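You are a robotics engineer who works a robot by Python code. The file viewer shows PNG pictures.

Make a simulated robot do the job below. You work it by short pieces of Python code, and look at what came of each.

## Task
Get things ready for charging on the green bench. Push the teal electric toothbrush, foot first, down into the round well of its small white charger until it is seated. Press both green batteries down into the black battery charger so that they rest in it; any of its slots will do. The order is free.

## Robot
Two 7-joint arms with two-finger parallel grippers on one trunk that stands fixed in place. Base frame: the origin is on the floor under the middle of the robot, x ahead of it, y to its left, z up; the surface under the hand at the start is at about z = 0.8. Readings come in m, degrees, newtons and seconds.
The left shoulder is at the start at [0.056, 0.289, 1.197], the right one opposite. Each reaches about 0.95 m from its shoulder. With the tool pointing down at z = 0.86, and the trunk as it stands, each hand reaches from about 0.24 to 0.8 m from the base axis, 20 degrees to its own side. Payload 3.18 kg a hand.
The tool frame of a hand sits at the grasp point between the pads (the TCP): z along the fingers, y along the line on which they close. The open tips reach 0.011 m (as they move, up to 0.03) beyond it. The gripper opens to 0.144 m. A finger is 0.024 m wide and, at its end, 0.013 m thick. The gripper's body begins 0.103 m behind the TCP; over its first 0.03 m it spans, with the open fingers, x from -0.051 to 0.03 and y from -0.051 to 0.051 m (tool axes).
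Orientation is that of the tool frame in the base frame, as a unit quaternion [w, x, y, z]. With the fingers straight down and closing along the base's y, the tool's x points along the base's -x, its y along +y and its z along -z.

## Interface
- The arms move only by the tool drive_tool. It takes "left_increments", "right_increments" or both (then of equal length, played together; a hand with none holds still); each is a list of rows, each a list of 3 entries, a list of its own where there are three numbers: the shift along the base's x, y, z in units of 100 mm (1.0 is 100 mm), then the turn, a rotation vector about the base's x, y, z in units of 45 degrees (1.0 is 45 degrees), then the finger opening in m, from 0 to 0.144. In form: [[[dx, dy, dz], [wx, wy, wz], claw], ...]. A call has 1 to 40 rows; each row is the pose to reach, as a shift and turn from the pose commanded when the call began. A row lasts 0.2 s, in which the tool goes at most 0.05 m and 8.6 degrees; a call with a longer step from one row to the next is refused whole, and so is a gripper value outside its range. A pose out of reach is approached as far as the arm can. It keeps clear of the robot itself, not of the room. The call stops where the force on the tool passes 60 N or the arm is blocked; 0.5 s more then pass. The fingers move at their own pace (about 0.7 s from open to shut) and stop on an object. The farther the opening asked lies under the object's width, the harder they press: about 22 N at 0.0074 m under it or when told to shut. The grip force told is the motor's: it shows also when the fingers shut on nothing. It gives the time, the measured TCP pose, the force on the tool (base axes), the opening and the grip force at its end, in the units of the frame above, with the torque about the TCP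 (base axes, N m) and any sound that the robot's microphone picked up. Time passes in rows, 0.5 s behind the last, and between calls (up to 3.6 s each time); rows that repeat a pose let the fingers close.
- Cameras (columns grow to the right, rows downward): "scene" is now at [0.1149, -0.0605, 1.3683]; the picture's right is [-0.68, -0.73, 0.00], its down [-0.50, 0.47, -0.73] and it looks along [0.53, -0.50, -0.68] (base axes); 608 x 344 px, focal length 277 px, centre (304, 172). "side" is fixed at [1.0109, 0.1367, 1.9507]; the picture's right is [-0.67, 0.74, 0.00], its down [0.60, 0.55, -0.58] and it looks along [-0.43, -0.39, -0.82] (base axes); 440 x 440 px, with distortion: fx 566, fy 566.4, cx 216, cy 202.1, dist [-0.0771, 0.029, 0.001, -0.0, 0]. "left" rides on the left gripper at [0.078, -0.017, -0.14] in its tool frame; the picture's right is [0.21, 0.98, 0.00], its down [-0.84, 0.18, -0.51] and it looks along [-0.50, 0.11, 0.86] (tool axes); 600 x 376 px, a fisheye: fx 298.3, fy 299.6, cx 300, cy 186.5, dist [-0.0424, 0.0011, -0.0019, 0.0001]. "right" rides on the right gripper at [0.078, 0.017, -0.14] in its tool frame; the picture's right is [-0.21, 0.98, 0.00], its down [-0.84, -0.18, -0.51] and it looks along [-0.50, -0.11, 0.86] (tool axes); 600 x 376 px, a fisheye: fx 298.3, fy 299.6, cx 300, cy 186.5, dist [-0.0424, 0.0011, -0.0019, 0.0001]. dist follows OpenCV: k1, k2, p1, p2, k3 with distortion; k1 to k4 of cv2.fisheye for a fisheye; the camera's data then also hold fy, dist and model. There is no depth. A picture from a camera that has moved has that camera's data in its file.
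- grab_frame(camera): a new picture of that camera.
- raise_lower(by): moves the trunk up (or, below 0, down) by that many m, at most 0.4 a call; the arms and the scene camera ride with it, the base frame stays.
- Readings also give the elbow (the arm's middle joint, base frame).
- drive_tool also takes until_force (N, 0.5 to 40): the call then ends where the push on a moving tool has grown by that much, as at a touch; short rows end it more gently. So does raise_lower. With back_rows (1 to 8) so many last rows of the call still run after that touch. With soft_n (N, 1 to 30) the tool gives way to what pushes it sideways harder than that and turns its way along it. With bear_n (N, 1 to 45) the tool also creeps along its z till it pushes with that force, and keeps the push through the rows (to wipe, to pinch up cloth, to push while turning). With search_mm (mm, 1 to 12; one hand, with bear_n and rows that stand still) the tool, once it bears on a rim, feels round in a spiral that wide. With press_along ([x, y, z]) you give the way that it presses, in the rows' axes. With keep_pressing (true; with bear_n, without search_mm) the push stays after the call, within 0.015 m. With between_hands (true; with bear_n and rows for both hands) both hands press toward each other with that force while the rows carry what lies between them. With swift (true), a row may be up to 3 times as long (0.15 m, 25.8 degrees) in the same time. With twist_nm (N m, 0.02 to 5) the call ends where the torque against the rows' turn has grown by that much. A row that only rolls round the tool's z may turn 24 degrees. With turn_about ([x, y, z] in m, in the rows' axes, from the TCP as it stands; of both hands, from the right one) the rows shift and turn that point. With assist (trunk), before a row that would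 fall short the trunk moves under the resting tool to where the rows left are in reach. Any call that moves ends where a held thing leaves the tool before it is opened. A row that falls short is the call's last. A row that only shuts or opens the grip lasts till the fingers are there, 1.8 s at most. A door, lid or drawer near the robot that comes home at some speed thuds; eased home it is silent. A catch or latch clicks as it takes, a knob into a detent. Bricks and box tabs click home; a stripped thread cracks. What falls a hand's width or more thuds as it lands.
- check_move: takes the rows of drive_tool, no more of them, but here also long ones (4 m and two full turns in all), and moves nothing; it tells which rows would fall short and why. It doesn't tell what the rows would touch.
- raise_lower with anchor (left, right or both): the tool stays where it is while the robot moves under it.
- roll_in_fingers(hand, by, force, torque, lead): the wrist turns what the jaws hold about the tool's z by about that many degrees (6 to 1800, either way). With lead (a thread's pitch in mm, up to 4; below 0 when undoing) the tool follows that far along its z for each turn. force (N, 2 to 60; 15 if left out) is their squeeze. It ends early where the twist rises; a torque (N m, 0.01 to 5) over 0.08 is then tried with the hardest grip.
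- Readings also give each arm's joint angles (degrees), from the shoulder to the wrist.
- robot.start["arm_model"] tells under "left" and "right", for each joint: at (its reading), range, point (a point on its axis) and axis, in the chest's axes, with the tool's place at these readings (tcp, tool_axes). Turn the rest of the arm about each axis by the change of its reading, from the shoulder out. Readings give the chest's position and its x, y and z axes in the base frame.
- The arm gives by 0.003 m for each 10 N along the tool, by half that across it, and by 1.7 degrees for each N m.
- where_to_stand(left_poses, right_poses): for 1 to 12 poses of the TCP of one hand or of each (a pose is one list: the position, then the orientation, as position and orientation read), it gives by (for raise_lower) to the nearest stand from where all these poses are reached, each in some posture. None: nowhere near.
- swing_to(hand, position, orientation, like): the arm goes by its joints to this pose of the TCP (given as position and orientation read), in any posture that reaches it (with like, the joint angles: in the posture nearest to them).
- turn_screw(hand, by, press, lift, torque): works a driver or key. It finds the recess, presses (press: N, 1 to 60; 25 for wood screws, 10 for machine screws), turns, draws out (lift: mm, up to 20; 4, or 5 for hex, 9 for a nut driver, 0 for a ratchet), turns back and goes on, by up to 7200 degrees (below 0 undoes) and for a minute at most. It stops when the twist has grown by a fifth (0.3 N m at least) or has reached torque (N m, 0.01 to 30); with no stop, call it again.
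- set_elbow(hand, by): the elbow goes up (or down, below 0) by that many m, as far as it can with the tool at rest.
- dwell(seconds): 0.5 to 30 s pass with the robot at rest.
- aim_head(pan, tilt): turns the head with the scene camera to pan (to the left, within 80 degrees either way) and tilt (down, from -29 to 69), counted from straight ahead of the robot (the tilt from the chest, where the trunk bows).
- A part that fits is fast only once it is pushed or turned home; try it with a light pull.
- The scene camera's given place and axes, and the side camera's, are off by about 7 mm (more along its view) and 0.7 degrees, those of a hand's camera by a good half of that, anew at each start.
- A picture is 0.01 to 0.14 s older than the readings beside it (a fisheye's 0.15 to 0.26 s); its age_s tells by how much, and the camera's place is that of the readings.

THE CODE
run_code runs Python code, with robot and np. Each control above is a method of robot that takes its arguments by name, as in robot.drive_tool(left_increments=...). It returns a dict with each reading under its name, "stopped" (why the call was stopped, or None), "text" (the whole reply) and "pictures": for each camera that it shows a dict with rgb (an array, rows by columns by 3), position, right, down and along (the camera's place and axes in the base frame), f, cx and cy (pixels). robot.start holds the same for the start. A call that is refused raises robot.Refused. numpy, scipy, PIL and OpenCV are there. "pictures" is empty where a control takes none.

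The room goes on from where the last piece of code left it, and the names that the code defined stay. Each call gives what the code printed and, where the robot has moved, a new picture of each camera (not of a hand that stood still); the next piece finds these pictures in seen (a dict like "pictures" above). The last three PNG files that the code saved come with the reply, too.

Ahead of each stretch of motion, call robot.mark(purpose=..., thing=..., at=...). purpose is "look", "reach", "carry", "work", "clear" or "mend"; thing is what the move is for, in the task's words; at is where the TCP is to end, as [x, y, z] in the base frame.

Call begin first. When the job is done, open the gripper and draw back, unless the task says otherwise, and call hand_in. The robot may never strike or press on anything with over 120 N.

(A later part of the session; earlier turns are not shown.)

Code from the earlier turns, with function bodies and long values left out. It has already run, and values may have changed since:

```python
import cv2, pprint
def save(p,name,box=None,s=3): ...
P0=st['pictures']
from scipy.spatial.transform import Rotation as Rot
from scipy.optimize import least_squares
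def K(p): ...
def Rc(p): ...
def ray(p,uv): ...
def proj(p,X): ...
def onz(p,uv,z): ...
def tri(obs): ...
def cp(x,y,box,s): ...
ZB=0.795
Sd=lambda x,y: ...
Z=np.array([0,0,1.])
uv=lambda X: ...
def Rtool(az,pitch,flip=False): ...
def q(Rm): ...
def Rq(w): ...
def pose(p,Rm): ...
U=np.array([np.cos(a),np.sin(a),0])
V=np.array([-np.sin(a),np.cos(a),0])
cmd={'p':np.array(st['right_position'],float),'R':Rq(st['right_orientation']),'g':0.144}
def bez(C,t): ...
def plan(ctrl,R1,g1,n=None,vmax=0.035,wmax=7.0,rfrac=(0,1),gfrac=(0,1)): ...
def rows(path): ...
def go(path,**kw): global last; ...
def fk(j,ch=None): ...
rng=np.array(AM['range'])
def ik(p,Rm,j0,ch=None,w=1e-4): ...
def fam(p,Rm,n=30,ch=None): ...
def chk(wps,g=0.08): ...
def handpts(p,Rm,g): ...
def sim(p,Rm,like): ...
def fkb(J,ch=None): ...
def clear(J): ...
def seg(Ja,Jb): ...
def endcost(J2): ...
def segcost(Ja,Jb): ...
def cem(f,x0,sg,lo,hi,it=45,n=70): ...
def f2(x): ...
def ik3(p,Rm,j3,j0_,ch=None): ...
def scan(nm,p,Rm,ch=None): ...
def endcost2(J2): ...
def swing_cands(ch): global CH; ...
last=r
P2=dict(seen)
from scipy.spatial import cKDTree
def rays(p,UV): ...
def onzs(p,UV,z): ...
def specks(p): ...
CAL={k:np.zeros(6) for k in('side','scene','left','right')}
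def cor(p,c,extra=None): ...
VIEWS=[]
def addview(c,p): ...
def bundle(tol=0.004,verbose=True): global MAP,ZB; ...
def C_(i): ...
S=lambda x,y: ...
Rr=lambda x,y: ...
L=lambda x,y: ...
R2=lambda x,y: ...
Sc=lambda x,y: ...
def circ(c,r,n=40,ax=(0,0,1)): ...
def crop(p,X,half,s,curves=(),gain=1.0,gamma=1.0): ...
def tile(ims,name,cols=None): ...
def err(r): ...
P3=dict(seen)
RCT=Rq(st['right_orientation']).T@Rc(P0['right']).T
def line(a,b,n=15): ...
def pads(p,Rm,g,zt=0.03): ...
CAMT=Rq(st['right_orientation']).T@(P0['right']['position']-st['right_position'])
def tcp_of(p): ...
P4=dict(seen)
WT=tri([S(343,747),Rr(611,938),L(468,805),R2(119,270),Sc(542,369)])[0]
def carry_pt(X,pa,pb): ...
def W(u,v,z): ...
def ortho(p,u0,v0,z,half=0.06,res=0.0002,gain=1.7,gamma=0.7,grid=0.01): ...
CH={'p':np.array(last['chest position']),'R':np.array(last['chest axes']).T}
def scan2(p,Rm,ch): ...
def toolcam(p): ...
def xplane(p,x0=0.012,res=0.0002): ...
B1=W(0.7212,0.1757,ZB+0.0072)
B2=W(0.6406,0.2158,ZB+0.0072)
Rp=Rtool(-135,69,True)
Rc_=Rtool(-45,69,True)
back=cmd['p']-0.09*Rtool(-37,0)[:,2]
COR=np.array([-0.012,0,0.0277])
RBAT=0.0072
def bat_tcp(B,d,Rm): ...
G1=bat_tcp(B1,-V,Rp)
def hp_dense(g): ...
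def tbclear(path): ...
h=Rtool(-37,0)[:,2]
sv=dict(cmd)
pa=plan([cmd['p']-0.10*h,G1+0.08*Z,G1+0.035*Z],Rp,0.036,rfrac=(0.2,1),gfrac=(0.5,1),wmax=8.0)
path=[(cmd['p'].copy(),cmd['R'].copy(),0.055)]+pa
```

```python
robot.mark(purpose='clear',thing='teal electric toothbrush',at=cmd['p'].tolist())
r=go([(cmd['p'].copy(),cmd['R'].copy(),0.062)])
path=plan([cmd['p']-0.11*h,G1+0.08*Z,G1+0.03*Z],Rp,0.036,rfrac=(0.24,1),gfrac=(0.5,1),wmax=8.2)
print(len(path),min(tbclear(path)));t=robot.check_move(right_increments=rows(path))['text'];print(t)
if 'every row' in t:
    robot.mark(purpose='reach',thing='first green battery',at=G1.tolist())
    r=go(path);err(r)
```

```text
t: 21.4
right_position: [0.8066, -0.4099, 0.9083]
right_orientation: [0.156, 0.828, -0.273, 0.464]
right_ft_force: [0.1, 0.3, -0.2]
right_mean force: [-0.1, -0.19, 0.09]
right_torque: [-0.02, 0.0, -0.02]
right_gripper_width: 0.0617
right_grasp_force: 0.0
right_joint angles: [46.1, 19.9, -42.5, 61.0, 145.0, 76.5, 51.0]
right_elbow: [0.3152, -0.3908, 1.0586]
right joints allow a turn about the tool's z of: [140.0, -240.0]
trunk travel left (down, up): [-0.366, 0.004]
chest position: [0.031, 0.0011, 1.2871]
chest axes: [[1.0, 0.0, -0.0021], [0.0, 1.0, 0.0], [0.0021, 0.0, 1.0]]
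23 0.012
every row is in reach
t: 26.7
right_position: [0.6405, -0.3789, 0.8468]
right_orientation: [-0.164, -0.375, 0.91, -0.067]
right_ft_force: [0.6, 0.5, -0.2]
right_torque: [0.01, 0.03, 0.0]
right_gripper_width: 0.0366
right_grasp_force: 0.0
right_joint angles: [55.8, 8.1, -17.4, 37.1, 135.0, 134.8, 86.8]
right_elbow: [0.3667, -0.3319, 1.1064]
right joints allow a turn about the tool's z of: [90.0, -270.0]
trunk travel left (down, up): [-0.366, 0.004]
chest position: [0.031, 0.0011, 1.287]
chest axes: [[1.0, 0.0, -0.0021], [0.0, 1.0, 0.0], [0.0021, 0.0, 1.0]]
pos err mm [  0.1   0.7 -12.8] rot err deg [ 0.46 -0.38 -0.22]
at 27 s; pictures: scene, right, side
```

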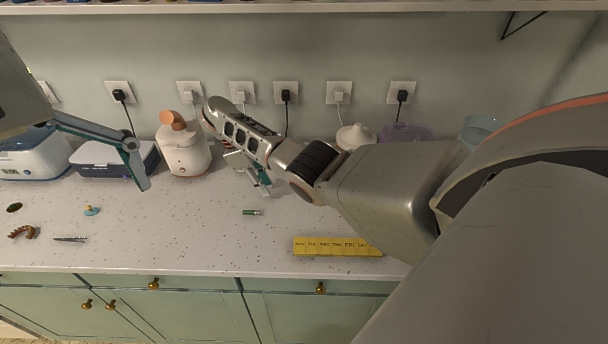

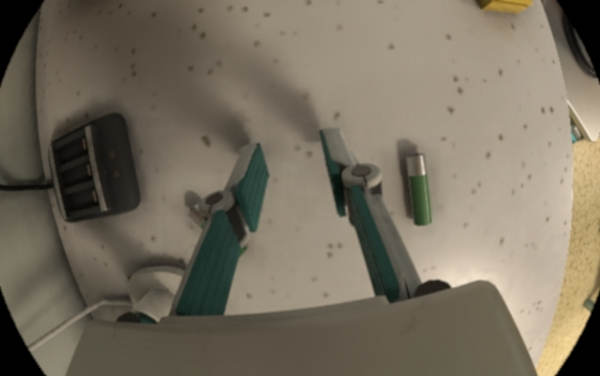

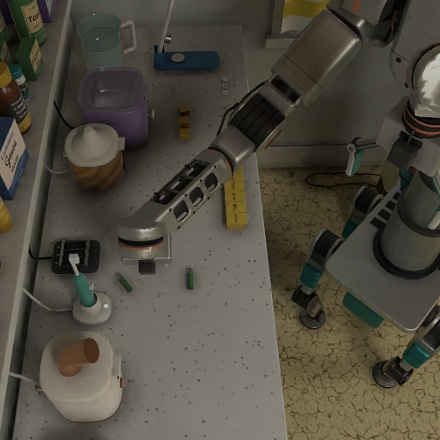

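```python
P6a=dict(seen)
P6={c:robot.grab_frame(camera=c)['pictures'][c] for c in('right','side','scene')}
print(tcp_of(P6a['right'])[0],tcp_of(P6['right'])[0],cmd['p'])
print(last['text'])
print([np.round(p[0],3).tolist() for p in path])
tile([ortho(cor(p[c],c),0.73,0.2,ZB+0.007,half=0.12,res=0.0004,gain=1.3,gamma=0.9,grid=0.02) for p in (P6a,P6) for c in('right','side')],'bat2.png',2)
```

```text
[ 0.6401 -0.3807  0.8483] [ 0.6401 -0.3807  0.8483] [ 0.6404 -0.3796  0.8596]
t: 26.7
left_position: [0.418, -0.0055, 1.2232]
left_orientation: [0.0, -0.001, 1.0, -0.001]
left_ft_force: [0.2, 0.1, 0.2]
left_torque: [0.0, 0.02, 0.0]
left_gripper_width: 0.1436
left_grasp_force: 0.1
left_joint angles: [120.9, 11.0, -94.2, 97.9, -93.7, 106.7, -128.5]
left_elbow: [0.364, 0.3287, 1.4704]
right_position: [0.6405, -0.3789, 0.8468]
right_orientation: [-0.164, -0.375, 0.91, -0.067]
right_ft_force: [0.6, 0.5, -0.2]
right_torque: [0.01, 0.03, 0.0]
right_gripper_width: 0.0366
right_grasp_force: 0.0
right_joint angles: [55.8, 8.1, -17.4, 37.1, 135.0, 134.8, 86.8]
right_elbow: [0.3667, -0.3319, 1.1064]
right joints allow a turn about the tool's z of: [90.0, -270.0]
trunk travel left (down, up): [-0.366, 0.004]
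chest position: [0.031, 0.0011, 1.287]
chest axes: [[1.0, 0.0, -0.0021], [0.0, 1.0, 0.0], [0.0021, 0.0, 1.0]]
head pan, tilt: [-43.1, 43.1]
[[0.804, -0.408, 0.908], [0.8, -0.405, 0.908], [0.795, -0.402, 0.908], [0.789, -0.398, 0.908], [0.782, -0.394, 0.908], [0.774, -0.389, 0.908], [0.765, -0.385, 0.908], [0.755, -0.381, 0.908], [0.745, -0.378, 0.908], [0.734, -0.375, 0.907], [0.722, -0.372, 0.907], [0.71, -0.371, 0.906], [0.699, -0.37, 0.904], [0.687, -0.37, 0.902], [0.677, -0.371, 0.899], [0.667, -0.372, 0.896], [0.658, -0.374, 0.891], [0.651, -0.376, 0.886], [0.646, -0.377, 0.88], [0.643, -0.379, 0.874], [0.641, -0.379, 0.868], [0.641, -0.379, 0.863], [0.64, -0.38, 0.86]]
at 27 s; pictures: bat2.png
```

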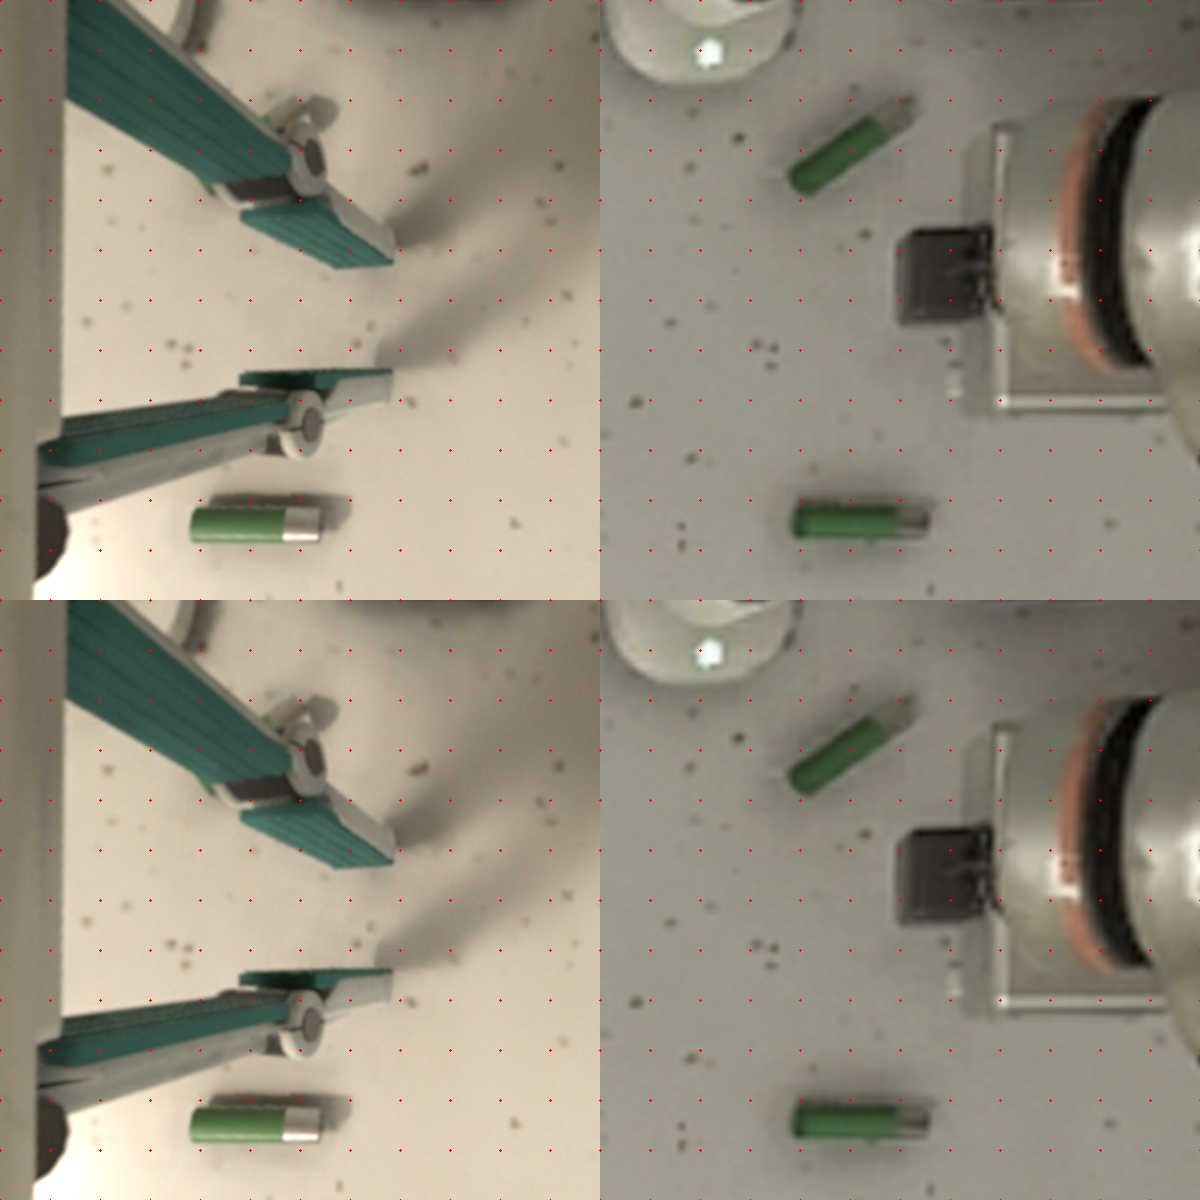

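```python
addview('right',P6['right']);bundle()
cmd_old=dict(cmd)
cmd.update(p=np.array(last['right_position']),R=Rq(last['right_orientation']))
B2=W(0.6403,0.2165,ZB+RBAT);G2=bat_tcp(B2,-V,Rp)
path=plan([cmd['p']+0.025*Z-0.02*U,G2+0.04*Z+0.02*U,G2+0.032*Z],Rp,0.036,vmax=0.02)
t=robot.check_move(right_increments=rows(path))['text'];print(len(path),t)
if 'every row' in t:
    robot.mark(purpose='reach',thing='nearer green battery',at=G2.tolist())
    r=go(path);err(r)
```

```text
side [-0.9  0.3 -9. ] [-0.12  0.46 -0.23] sd [2.  2.1 1.6]
scene [-0.2 -1.  13.8] [ 0.02 -0.47  0.63] sd [1.2 1.5 1.5]
left [ 1.4  3.5 -2.4] [-0.32  0.4   0.67] sd [0.9 0.9 1.6]
right [3.9 3.8 0.4] [-0.11  0.08  0.28] sd [0.3 0.3 1.5]
ZB 0.7978 0.0015 median px 0.06379112591839942 [(131, 0), (88, 42), (86, 69), (51, 45), (66, 66), (74, 70), (87, 75), (63, 61), (123, 110), (31, 20), (31, 23), (88, 67)]
7 every row is in reach
t: 28.5
right_position: [0.613, -0.293, 0.8635]
right_orientation: [-0.165, -0.375, 0.91, -0.07]
right_ft_force: [0.2, -0.5, -0.6]
right_torque: [0.0, 0.0, -0.02]
right_gripper_width: 0.0366
right_grasp_force: 0.0
right_joint angles: [51.4, 7.9, -30.1, 53.2, 130.5, 156.4, 83.4]
right_elbow: [0.3493, -0.3241, 1.0778]
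right joints allow a turn about the tool's z of: [100.0, -270.0]
trunk travel left (down, up): [-0.366, 0.004]
chest position: [0.031, 0.0011, 1.287]
chest axes: [[1.0, 0.0, -0.002], [0.0, 1.0, 0.0], [0.002, 0.0, 1.0]]
pos err mm [1.  0.5 0.8] rot err deg [ 0.11 -0.4  -0.17]
at 29 s; pictures: scene, right, side
```

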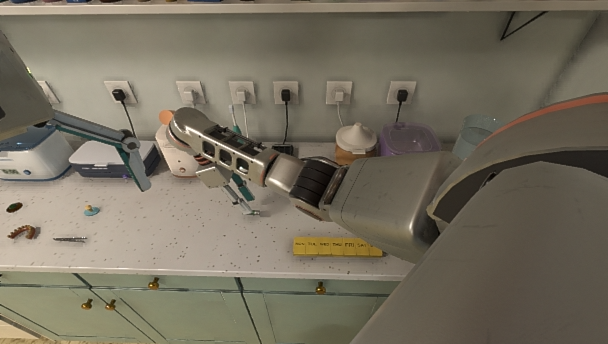

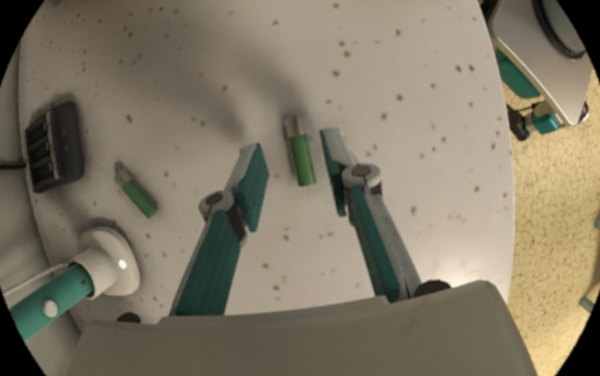

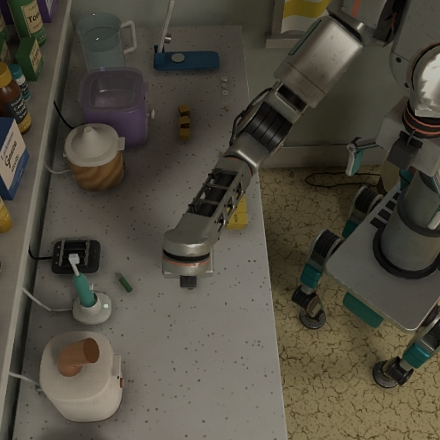

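```python
P7={c:robot.grab_frame(camera=c)['pictures'][c] for c in('right','side')}
addview('right',P7['right']);bundle()
print('tcp from cam',uv(tcp_of(P7['right'])[0]),'reading',uv(np.array(last['right_position'])),'cmd',uv(cmd['p']),VIEWS[-1]['e'])
Rm=tcp_of(P7['right'])[1];print(np.degrees(Rot.from_matrix(Rm@Rp.T).as_rotvec()))
tile([ortho(C_(i),0.64,0.215,ZB+RBAT,half=0.04,res=0.000125,gain=1.3,gamma=0.9) for i in (11,12)]+[ortho(pp,0.79,0.22,ZB+RBAT,half=0.04,res=0.000125,gain=1.5,gamma=0.9) for pp in (C_(12),cor(P7['side'],'side',VIEWS[0]['e']))],'bat3.png',2)
```

```text
side [ -0.1  -0.8 -10.1] [-0.12  0.46 -0.24] sd [2.  2.  1.5]
scene [ 0.  -1.5 12.2] [ 0.02 -0.47  0.63] sd [1.1 1.5 1.4]
left [ 1.9  3.7 -4.1] [-0.32  0.39  0.66] sd [0.8 0.9 1.5]
right [ 3.5  3.8 -1. ] [-0.11  0.12  0.28] sd [0.3 0.3 1.4]
ZB 0.7995 0.0014 median px 0.062918315632146 [(131, 0), (88, 42), (86, 69), (51, 45), (66, 66), (74, 70), (87, 75), (63, 61), (123, 110), (31, 20), (31, 23), (88, 67), (83, 75)]
tcp from cam [0.6408 0.2248 0.8645] reading [0.6406 0.2263 0.8635] cmd [0.6403 0.2252 0.8627] [-0.0014 -0.0001  0.0012  0.0005  0.0002 -0.001 ]
[ 0.1119 -0.437  -0.4011]
at 29 s; pictures: bat3.png
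```

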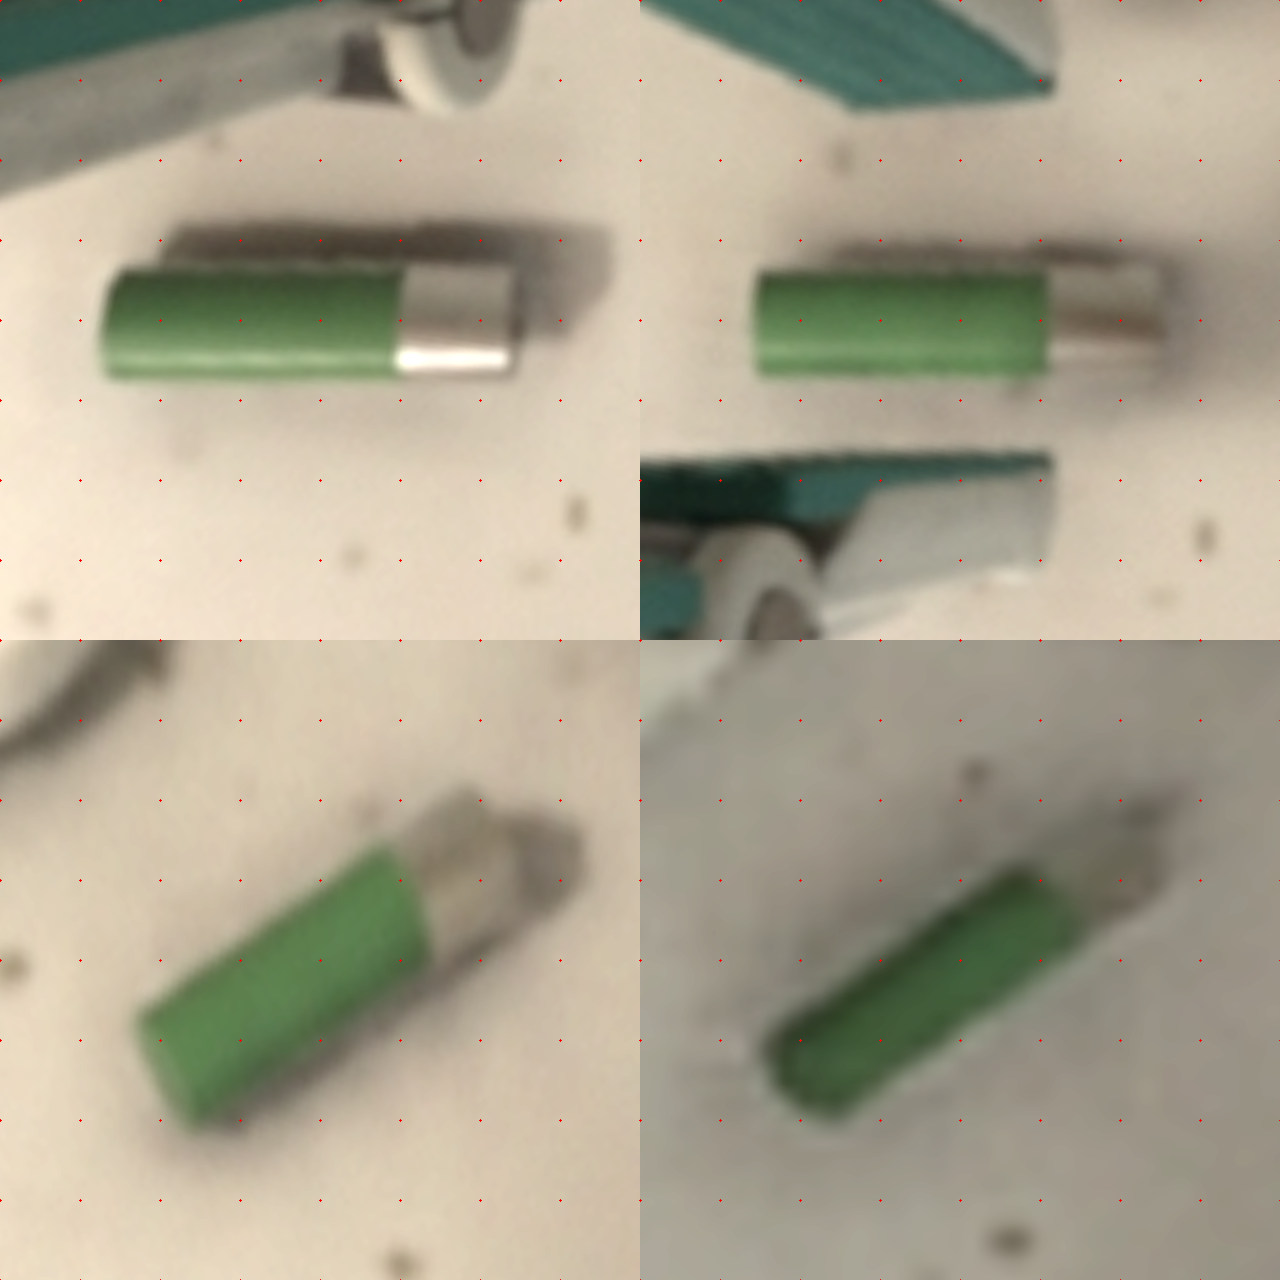

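```python
def zoom(p,x0,y0,w,h,s,gain=1.2):
    im=cv2.resize(np.ascontiguousarray(p['rgb'][y0:y0+h,x0:x0+w]),None,fx=s,fy=s,interpolation=cv2.INTER_CUBIC);return np.clip(im*gain,0,255).astype(np.uint8)
tile([zoom(P2['right'],150,165,50,55,12),zoom(P2['right'],400,115,50,55,12),zoom(P6['right'],232,132,50,55,12),zoom(P6['right'],305,120,50,55,12)],'fing2.png',2)
```

```text
at 29 s; pictures: fing2.png
```

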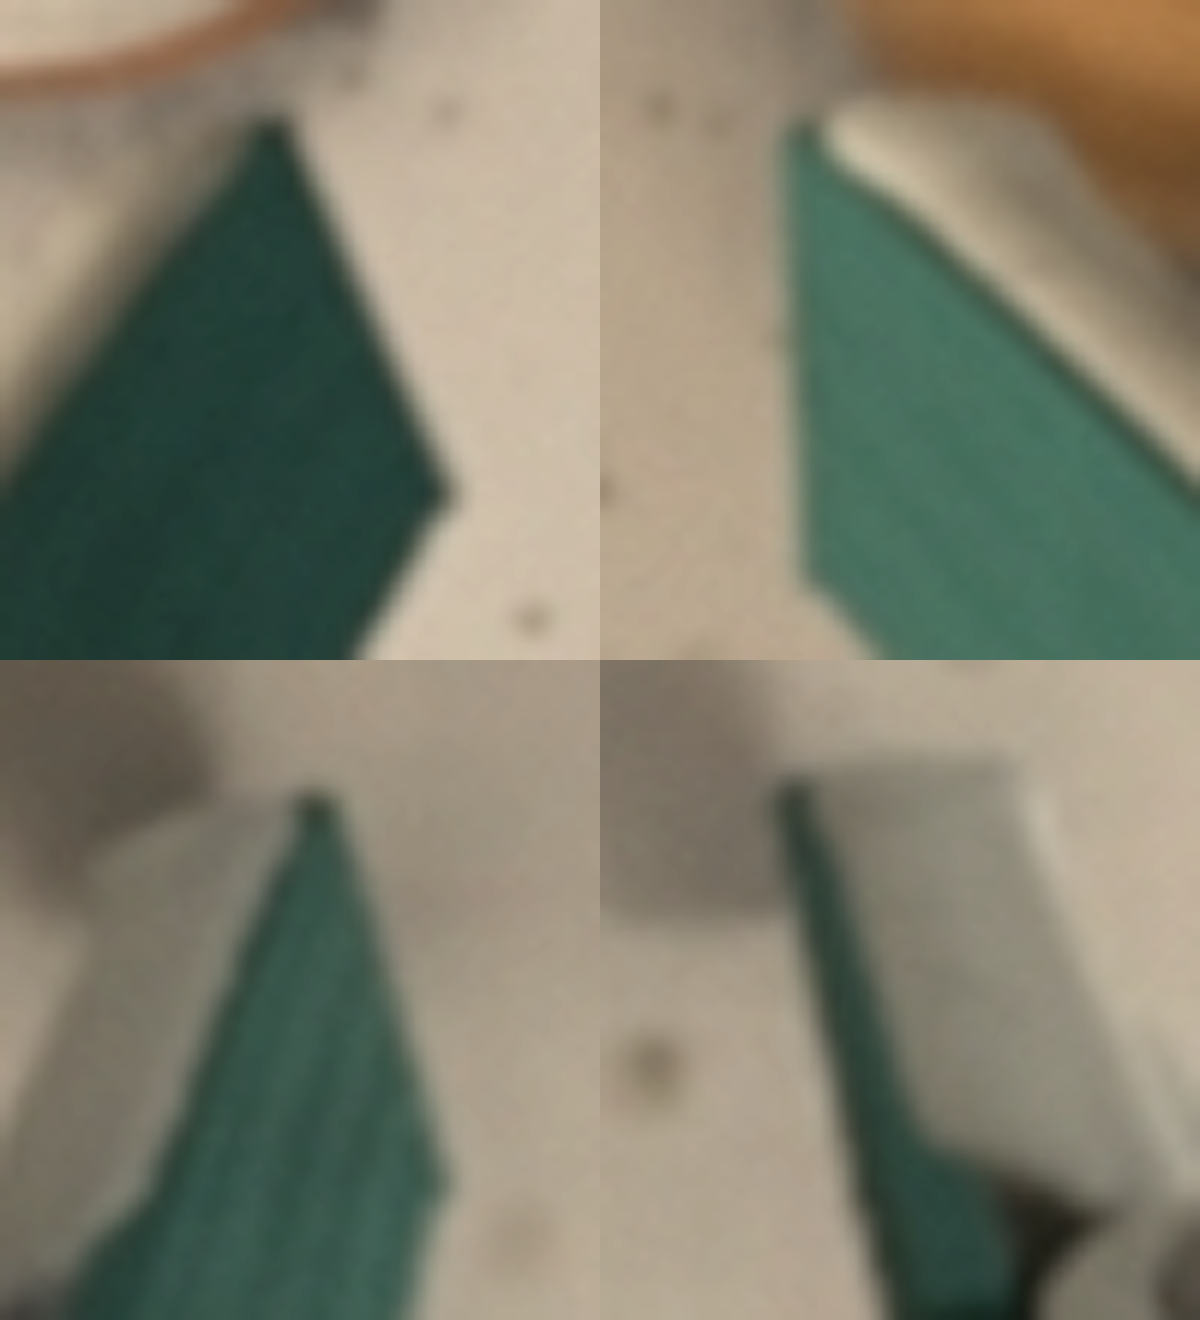

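```python
FO=[([1,-0.1439/2,0],cp(288,110,(150,165),12)),([-1,-0.1439/2,0],cp(462,493,(150,165),12)),([1,0.1439/2,0],cp(183,122,(400,115),12)),([-1,0.1439/2,0],cp(203,578,(400,115),12)),
    ([1,-0.0366/2,1],cp(334,127,(232,132),12)),([-1,-0.0366/2,1],cp(452,520,(232,132),12)),([1,0.0366/2,1],cp(172,118,(305,120),12))]
def toolcam0():
    o=dict(P0['right']);o['position']=CAMT.copy();o['right'],o['down'],o['along']=RCT.T;return o
def fres(e,hw,z0,z1,dg): 
    X=np.array([[a[0]*hw,a[1]+np.sign(a[1])*dg,z1 if a[2] else z0] for a,b in FO]);return (proj(cor(toolcam0(),e),X)-np.array([b for a,b in FO])).ravel()
def ff(x): return np.r_[fres(x[:6],*x[6:])/0.3,(x[3:6]-CAL['right'][3:])/np.radians(.12),(x[:3]-CAL['right'][:3])/[.001,.001,.003],(x[6]-.012)/.0005,(x[7]-.011)/.0004,x[9]/.0004]
s_=least_squares(ff,np.r_[CAL['right'],.012,.011,.029,0],x_scale=1e-3);print(s_.x*1e3,np.round(s_.fun,1),np.sqrt(np.diag(np.linalg.inv(s_.jac.T@s_.jac)))*1e3);print(CAL['right']*1e3)
FCAL=s_.x[:6].copy()
```

```text
[ 3.0357  3.1279  1.2567 -1.6403  0.8589  6.2557 11.9104 10.914  30.0491
  0.2773] [-0.1 -0.1 -0.8 -0.1 -0.5  0.8 -0.3 -0.6  0.3 -1.2  0.5  1.   0.6  0.1
  0.1 -0.6  0.7 -0.5 -0.6  0.8 -0.2 -0.2  0.7] [0.3699 0.3827 0.5628 1.9482 1.8914 1.0676 0.082  0.3905 0.5497 0.1499]
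[ 3.5472  3.7545 -1.0471 -1.8817  2.0519  4.8376]
at 29 s; pictures: none, as the robot has not moved
```

```python
def bundle2():
    global ZB,MAP
    CAL['right']=FCAL.copy();T=cKDTree(MAP);obs=[]
    for v in VIEWS:
        X=onzs(v['pc'],v['s'],ZB)[:,:2];dd,ii=T.query(X);ok=dd<0.0015;obs.append((ii[ok],np.nonzero(ok)[0]))
    nv=len(VIEWS);nc=1+6*nv
    sv=np.array([np.r_[[.0012]*3,[np.radians(.15)]*3] if v['c']=='right' else np.r_[[.008]*3,[np.radians(.6)]*3] for v in VIEWS])
    def f(x):
        Xp=np.c_[x[nc:].reshape(-1,2),np.full(len(MAP),x[0])]
        return np.concatenate([((proj(cor(v['p'],v['c'],x[1+6*vi:7+6*vi]),Xp[obs[vi][0]])-v['s'][obs[vi][1]])/0.15).ravel() for vi,v in enumerate(VIEWS)]+[(x[1:nc].reshape(-1,6)/sv).ravel()])
    x=np.r_[ZB,np.concatenate([v['e'] for v in VIEWS]),MAP.ravel()];ti=np.repeat(np.concatenate([o[0] for o in obs]),2);no=len(ti)
    for it in range(8):
        r0=f(x);Jm=np.zeros((len(r0),len(x)))
        for i in range(nc):
            y=x.copy();y[i]+=1e-6;Jm[:,i]=(f(y)-r0)/1e-6
        for a_ in (0,1):
            y=x.copy();y[nc+a_::2]+=1e-6;Jm[np.arange(no),nc+2*ti+a_]=((f(y)-r0)/1e-6)[:no]
        w=np.ones(len(r0))
        if it>0:w[:no]=1/(1+np.repeat((r0[:no].reshape(-1,2)**2).sum(1),2)/4)
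        x=x-np.linalg.solve(Jm.T@(Jm*w[:,None])+np.eye(len(x)),Jm.T@(w*r0))
    ZB=x[0];MAP=x[nc:].reshape(-1,2)
    for vi,v in enumerate(VIEWS):v['e']=x[1+6*vi:7+6*vi];v['pc']=C_(vi);print(vi,v['c'],len(obs[vi][0]),np.round(v['e'][:3]*1e3,1),np.round(np.degrees(v['e'][3:]),2))
    print('ZB',ZB,np.median(np.abs(f(x)[:no]))*.15)
for i,v in enumerate(VIEWS):v['pc']=C_(i)
bundle2()
TC=cor(toolcam0(),FCAL)
def true_tcp(pc):
    Rm=Rot.from_matrix(Rc(pc).T@Rc(TC)).as_matrix();return pc['position']-Rm@TC['position'],Rm
def locate(p,c='right'):
    s=specks(p);e=np.zeros(6) if c=='right' else VIEWS[0]['e'].copy();T=cKDTree(MAP)
    X=onzs(cor(p,c,e),s,ZB)[:,:2];D=(MAP[None]-X[:,None]).reshape(-1,2);D=D[np.linalg.norm(D,axis=1)<0.008]
    sh=D[np.argmax([len(a) for a in cKDTree(D).query_ball_point(D,0.0012)])]
    for tol in (0.002,0.0012,0.0008):
        dd,ii=T.query(onzs(cor(p,c,e),s,ZB)[:,:2]+sh);ok=dd<tol;sh=0;Xp=np.c_[MAP[ii[ok]],np.full(ok.sum(),ZB)]
        r_=least_squares(lambda e:np.r_[(proj(cor(p,c,e),Xp)-s[ok]).ravel()/0.2,e/np.r_[[.0015]*3,[.003]*3]],e,loss='soft_l1',x_scale=1e-3);e=r_.x
    print('located',ok.sum(),'of',len(s),np.round(e[:3]*1e3,1),round(np.median(np.abs(r_.fun))*.2,2));return cor(p,c,e)
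for i in (8,9,10,11,12):print(i,true_tcp(C_(i))[0])
tp,tR=true_tcp(C_(12));print(uv(tp),uv(cmd['p']),np.degrees(Rot.from_matrix(tR@Rp.T).as_rotvec()))
t11,R11=true_tcp(C_(11));print('corner over bench before',(t11+R11@[-.012,0,.03])[2]-ZB)
tile([ortho(C_(i),0.64,0.215,ZB+0.0068,half=0.04,res=0.000125,gain=1.3,gamma=0.9) for i in (11,12)],'bat4.png',2)
```

```text
0 side 116 [-2.7 -0.3  0.5] [-0.07  0.06  0.03]
1 right 81 [ 0.1 -0.6 -1.2] [-0.11  0.05  0.09]
2 left 84 [-1.5 -0.   1.6] [-0.07 -0.02  0.08]
3 scene 45 [1.1 0.2 3.3] [-0.06 -0.1   0.09]
4 right 66 [ 2.3  0.5 -0.8] [-0.16 -0.08 -0.09]
5 left 71 [-1.7  0.3  1.6] [0.02 0.13 0.08]
6 right 83 [1.2 1.6 0.1] [-0.02 -0.25  0.2 ]
7 scene 59 [0.6 1.  2.5] [ 0.04 -0.05  0.07]
8 right 115 [ 0.9 -0.9 -0.8] [0.02 0.14 0.08]
9 right 25 [ 0.6 -0.3 -1. ] [-0.08  0.25  0.11]
10 right 26 [0.6 0.2 0.9] [0.05 0.16 0.  ]
11 right 79 [0.1 1.3 0.7] [ 0.18  0.02 -0.6 ]
12 right 75 [-2.4  0.9  1.2] [ 0.09  0.12 -0.12]
ZB 0.7974668525837709 0.051785662123549514
8 [ 0.5226 -0.3426  0.8902]
9 [ 0.8043 -0.4082  0.9545]
10 [ 0.8066 -0.4104  0.9078]
11 [ 0.6409 -0.3801  0.8478]
12 [ 0.614  -0.2954  0.8636]
[0.6431 0.2253 0.8636] [0.6403 0.2252 0.8627] [ 0.1394 -0.2997 -0.2723]
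corner over bench before 0.01800897056753037
at 29 s; pictures: bat4.png
```

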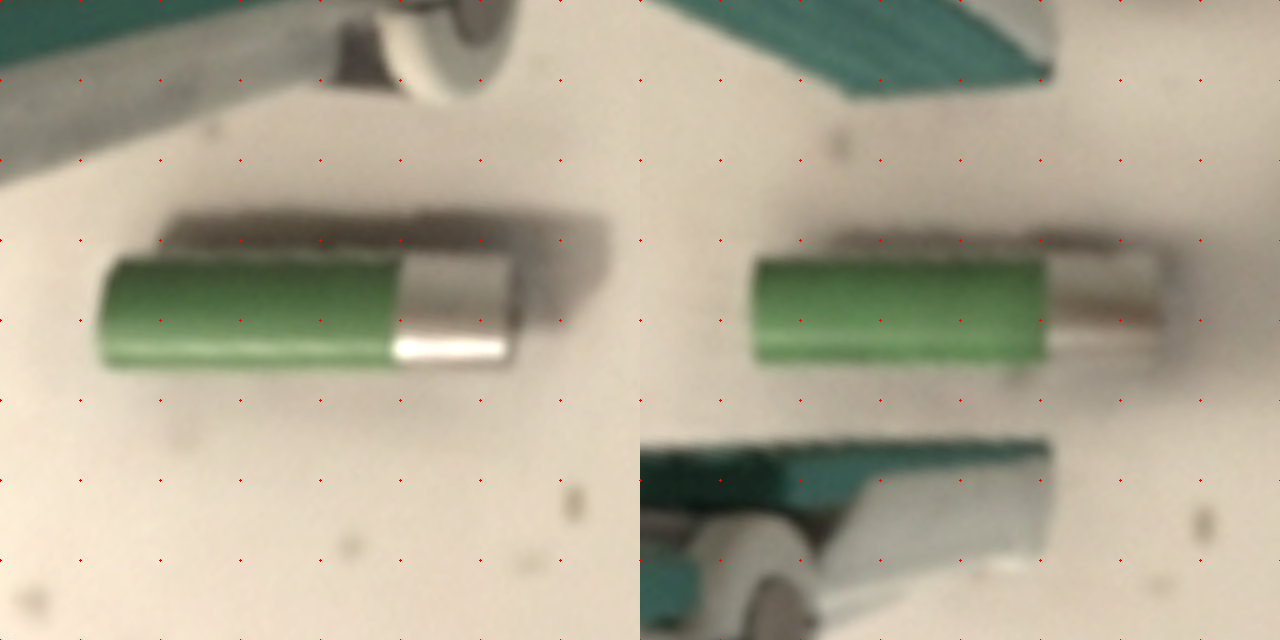

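```python
COR=np.array([-0.012,0,0.0286]);RBAT=0.007
def bat_tcp(B,d,Rm): return B-0.009*d-0.004*Z-Rm@COR
B2=W(0.6413,0.2156,ZB+RBAT);G2=bat_tcp(B2,-V,tR)
off=0.7*(tp-cmd['p'])
T=G2-off
path=plan([T+0.012*Z,T],Rp,0.027,vmax=0.008)
r=go(path,until_force=6);err(r)
P8=robot.grab_frame(camera='right')['pictures']['right'];c8=locate(P8);tp,tR=true_tcp(c8)
print('tcp-target mm',uv(tp-G2)*1e3,'corner over bench',(tp+tR@COR)[2]-ZB)
```

```text
t: 30.8
right_position: [0.61, -0.2929, 0.8322]
right_orientation: [-0.167, -0.373, 0.91, -0.068]
right_ft_force: [-0.6, 0.2, 0.9]
right_torque: [-0.02, -0.02, 0.01]
right_gripper_width: 0.0275
right_grasp_force: 0.2
right_joint angles: [49.1, 4.6, -23.6, 49.2, 130.1, 147.1, 87.8]
right_elbow: [0.3432, -0.3042, 1.0697]
right joints allow a turn about the tool's z of: [90.0, -270.0]
trunk travel left (down, up): [-0.366, 0.004]
chest position: [0.031, 0.0012, 1.287]
chest axes: [[1.0, 0.0, -0.002], [0.0, 1.0, -0.0001], [0.002, 0.0001, 1.0]]
stopped in row 6 (right hand): the force on the tool changed by as much as was asked; the commanded pose now lies on the row's line, as far along as the tool got
pos err mm [0. 0. 0.] rot err deg [0. 0. 0.]
located 64 of 75 [0.8 1.5 0.4] 0.08
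tcp-target mm [-1.2641  0.4433  0.4144] corner over bench 0.003414742728468978
at 31 s; pictures: scene, right, side
```

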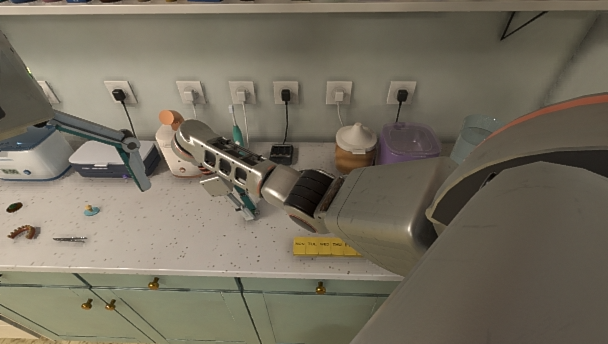

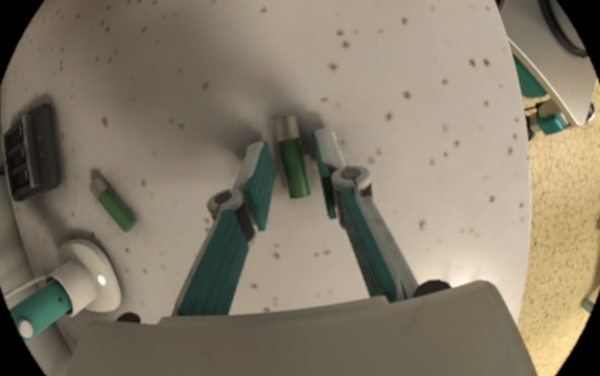

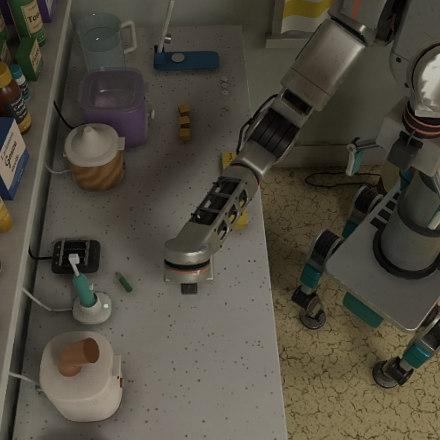

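```python
tile([ortho(pp,0.905,0.15,ZB+0.030,half=0.05,res=0.000167,gain=1.9) for pp in (C_(9),C_(10),C_(1),C_(11),C_(12),c8)],'chg3.png',3)
for pp in (C_(9),C_(10),C_(1),C_(11),C_(12),c8):
    d=uv(pp['position'])-[.905,.15,ZB+.03];print(d[:2]/d[2])
```

```text
[-0.466   0.3799]
[-0.5603  0.4623]
[-0.6941 -0.6493]
[-1.1481  0.0791]
[-1.4696  0.2901]
[-1.7736  0.3389]
at 31 s; pictures: chg3.png
```

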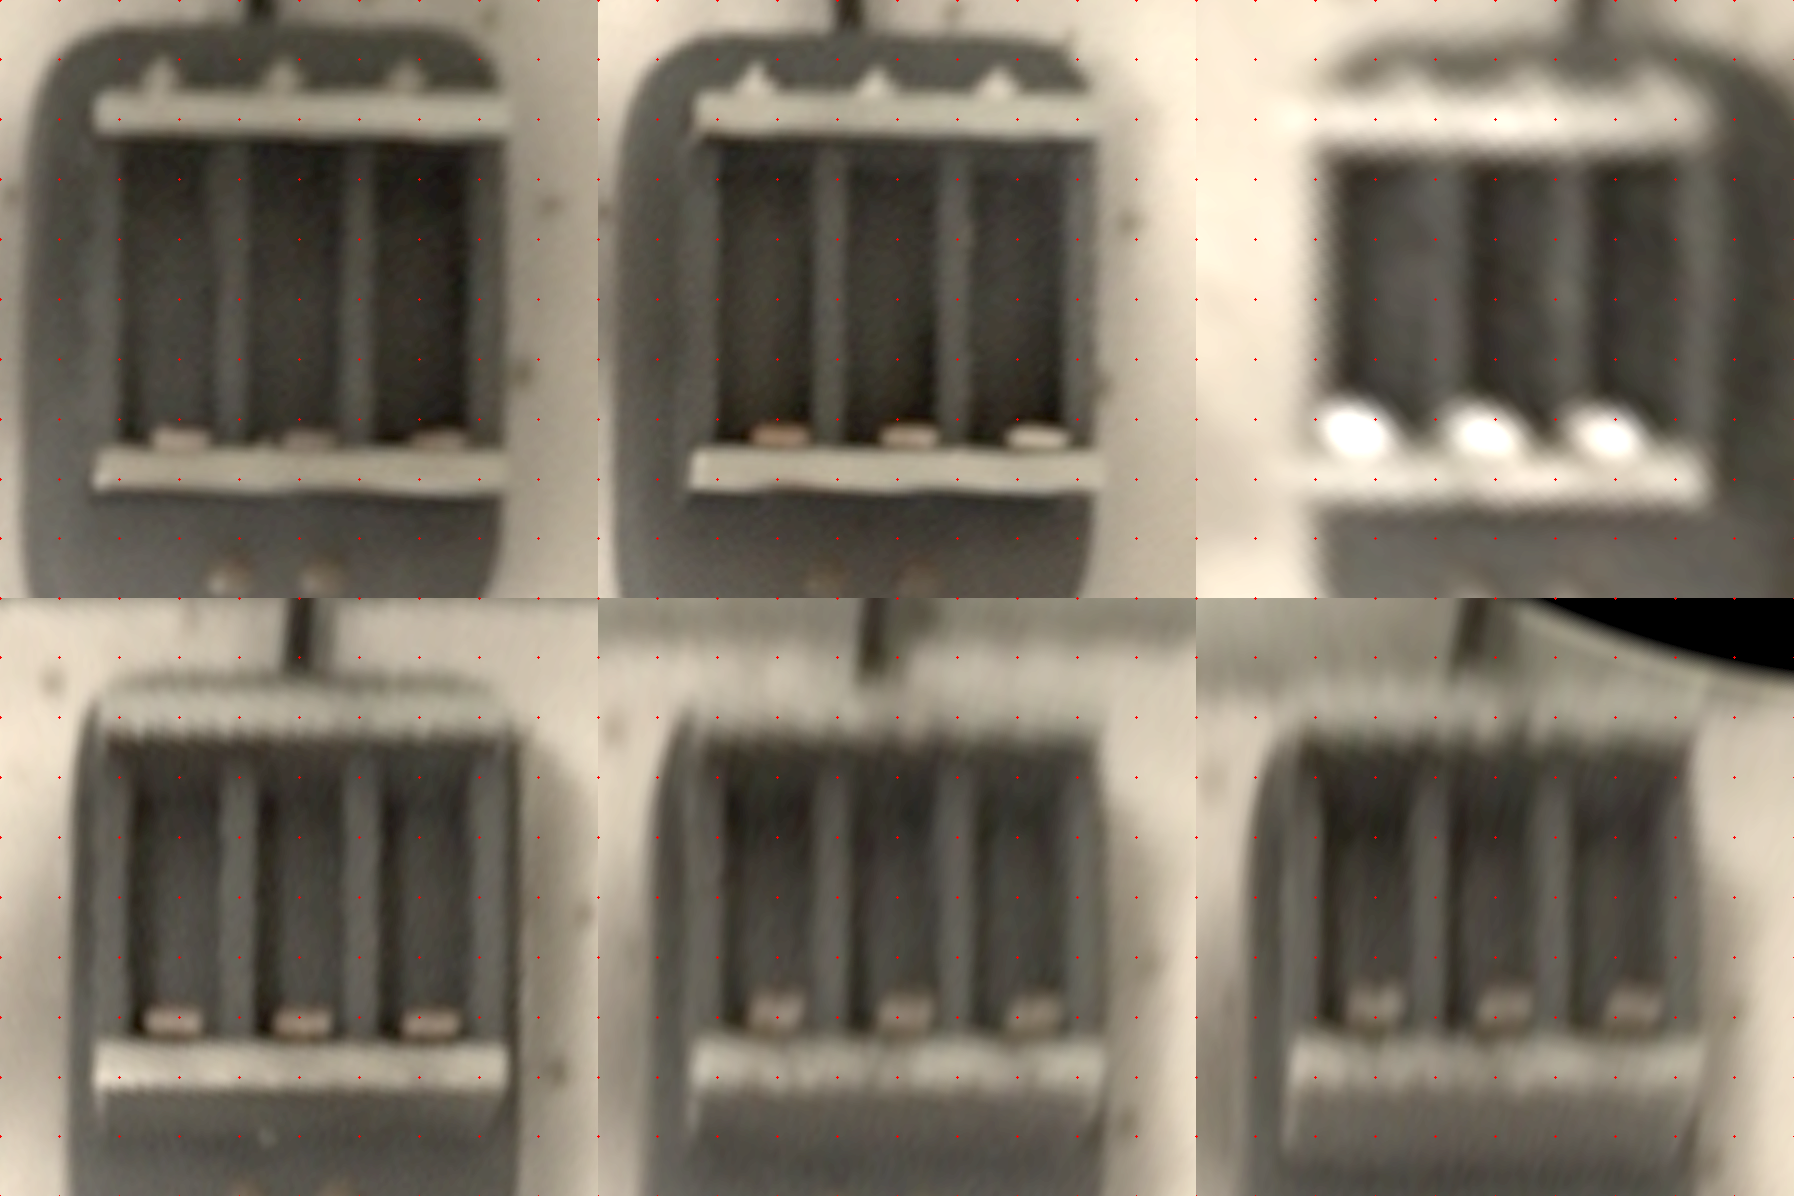

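```python
print('plug',uv(tri([(C_(5),(27,227)),(C_(4),(304,304)),(cor(P3['scene'],'scene',VIEWS[7]['e']),(286,96))])[0]))
r=go([(cmd['p']+0.001*U,cmd['R'].copy(),0.02),(cmd['p']+0.001*U,cmd['R'].copy(),0.004)])
if 0.009<r['right_gripper_width']<0.016:
    cmd.update(p=np.array(r['right_position']))
    S3=W(0.9065,0.128,ZB+0.054);T=bat_tcp(S3,U,Rc_)
    path=plan([cmd['p']+0.055*Z,T+0.03*Z-0.05*U,T],Rc_,0.004,vmax=0.03,rfrac=(0.02,0.9))
    t=robot.check_move(right_increments=rows(path))['text'];print(len(path),min(tbclear(path)),t)
    print([np.round(uv(p+Rm@COR),3).tolist() for p,Rm,g in path])
    if 'every row' in t and min(tbclear(path))>0.025:
        robot.mark(purpose='carry',thing='nearer green battery',at=(T-0.025*Z).tolist())
        r=go(path);err(r)
```

```text
plug [0.997  0.1324 0.9948]
t: 31.8
right_position: [0.6101, -0.294, 0.8329]
right_orientation: [-0.166, -0.373, 0.91, -0.068]
right_ft_force: [0.4, 0.5, 0.3]
right_torque: [-0.01, 0.01, -0.03]
right_gripper_width: 0.0141
right_grasp_force: 22.5
right_joint angles: [49.1, 4.8, -23.7, 49.5, 130.0, 147.4, 87.5]
right_elbow: [0.3438, -0.3077, 1.0684]
right joints allow a turn about the tool's z of: [90.0, -270.0]
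trunk travel left (down, up): [-0.366, 0.004]
chest position: [0.0311, 0.0011, 1.287]
chest axes: [[1.0, 0.0, -0.0021], [0.0, 1.0, 0.0], [0.0021, 0.0, 1.0]]
21 0.073 every row is in reach
[[0.64, 0.224, 0.808], [0.643, 0.223, 0.815], [0.65, 0.22, 0.822], [0.659, 0.216, 0.829], [0.67, 0.211, 0.836], [0.684, 0.205, 0.841], [0.699, 0.198, 0.846], [0.715, 0.191, 0.85], [0.731, 0.184, 0.854], [0.749, 0.177, 0.857], [0.767, 0.169, 0.859], [0.785, 0.162, 0.86], [0.802, 0.155, 0.861], [0.819, 0.149, 0.861], [0.835, 0.143, 0.861], [0.85, 0.139, 0.86], [0.863, 0.134, 0.858], [0.875, 0.131, 0.856], [0.885, 0.129, 0.853], [0.892, 0.128, 0.85], [0.898, 0.128, 0.847]]
t: 36.5
right_position: [0.7266, -0.5451, 0.88]
right_orientation: [0.067, 0.909, -0.373, 0.171]
right_ft_force: [0.3, -0.3, 0.1]
right_torque: [0.02, 0.01, -0.01]
right_gripper_width: 0.0141
right_grasp_force: 21.5
right_joint angles: [50.1, 15.4, 7.1, 48.5, 144.7, 97.7, -1.0]
right_elbow: [0.336, -0.3884, 1.0819]
right joints allow a turn about the tool's z of: [170.0, -180.0]
trunk travel left (down, up): [-0.366, 0.004]
chest position: [0.0311, 0.0011, 1.2873]
chest axes: [[1.0, 0.0, -0.0022], [0.0, 1.0, 0.0], [0.0022, 0.0, 1.0]]
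pos err mm [ 0.8 -0.3  1.5] rot err deg [ 0.11 -0.36  0.44]
at 37 s; pictures: scene, right, side
```

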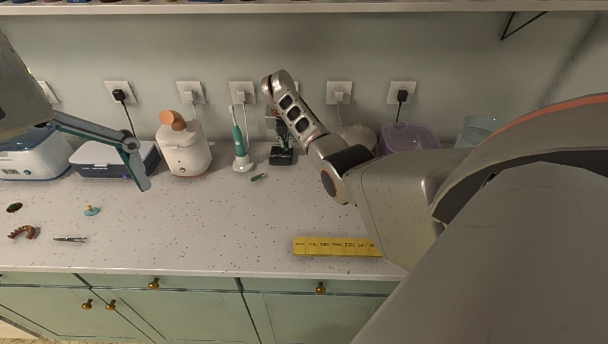

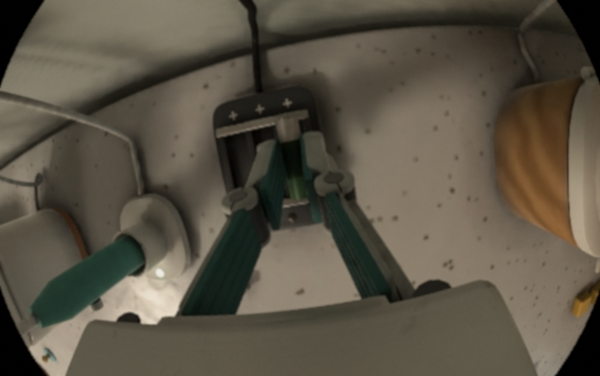

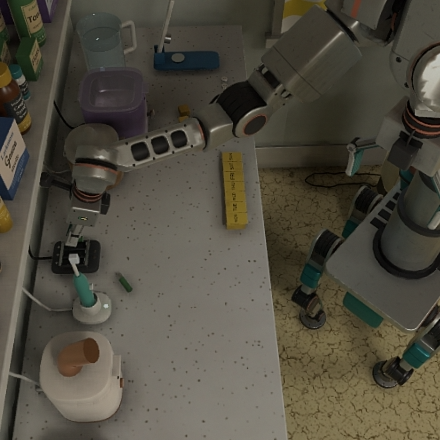

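```python
def snap(c='right',n=4):
    ps_=[robot.grab_frame(camera=c)['pictures'][c] for i in range(n)];o=dict(ps_[-1]);o['rgb']=np.mean([p['rgb'] for p in ps_],0).round().astype(np.uint8);return o
P9=snap();c9=locate(P9);t9,R9=true_tcp(c9)
t8,R8=true_tcp(c8);Bt=R8.T@(B2-t8);Bt[1]=0;Dt=R8.T@(-V);Dt[1]=0;Dt/=np.linalg.norm(Dt)
Bw=t9+R9@Bt;Dw=R9@Dt;print('tcp',uv(t9),uv(cmd['p']),'bat',uv(Bw),Bw[2]-ZB,uv(Dw))
tile([ortho(c9,0.905,0.138,z,half=0.04,res=0.0001,gain=2.2) for z in (Bw[2],ZB+0.03)],'ins1.png',2)
```

```text
located 32 of 48 [ 2.  -0.1 -0.8] 0.09
tcp [0.9    0.1273 0.8799] [0.8985 0.128  0.8785] bat [0.9085 0.1274 0.8525] 0.05503603055063677 [ 1.     -0.0009  0.0067]
at 37 s; pictures: ins1.png
```

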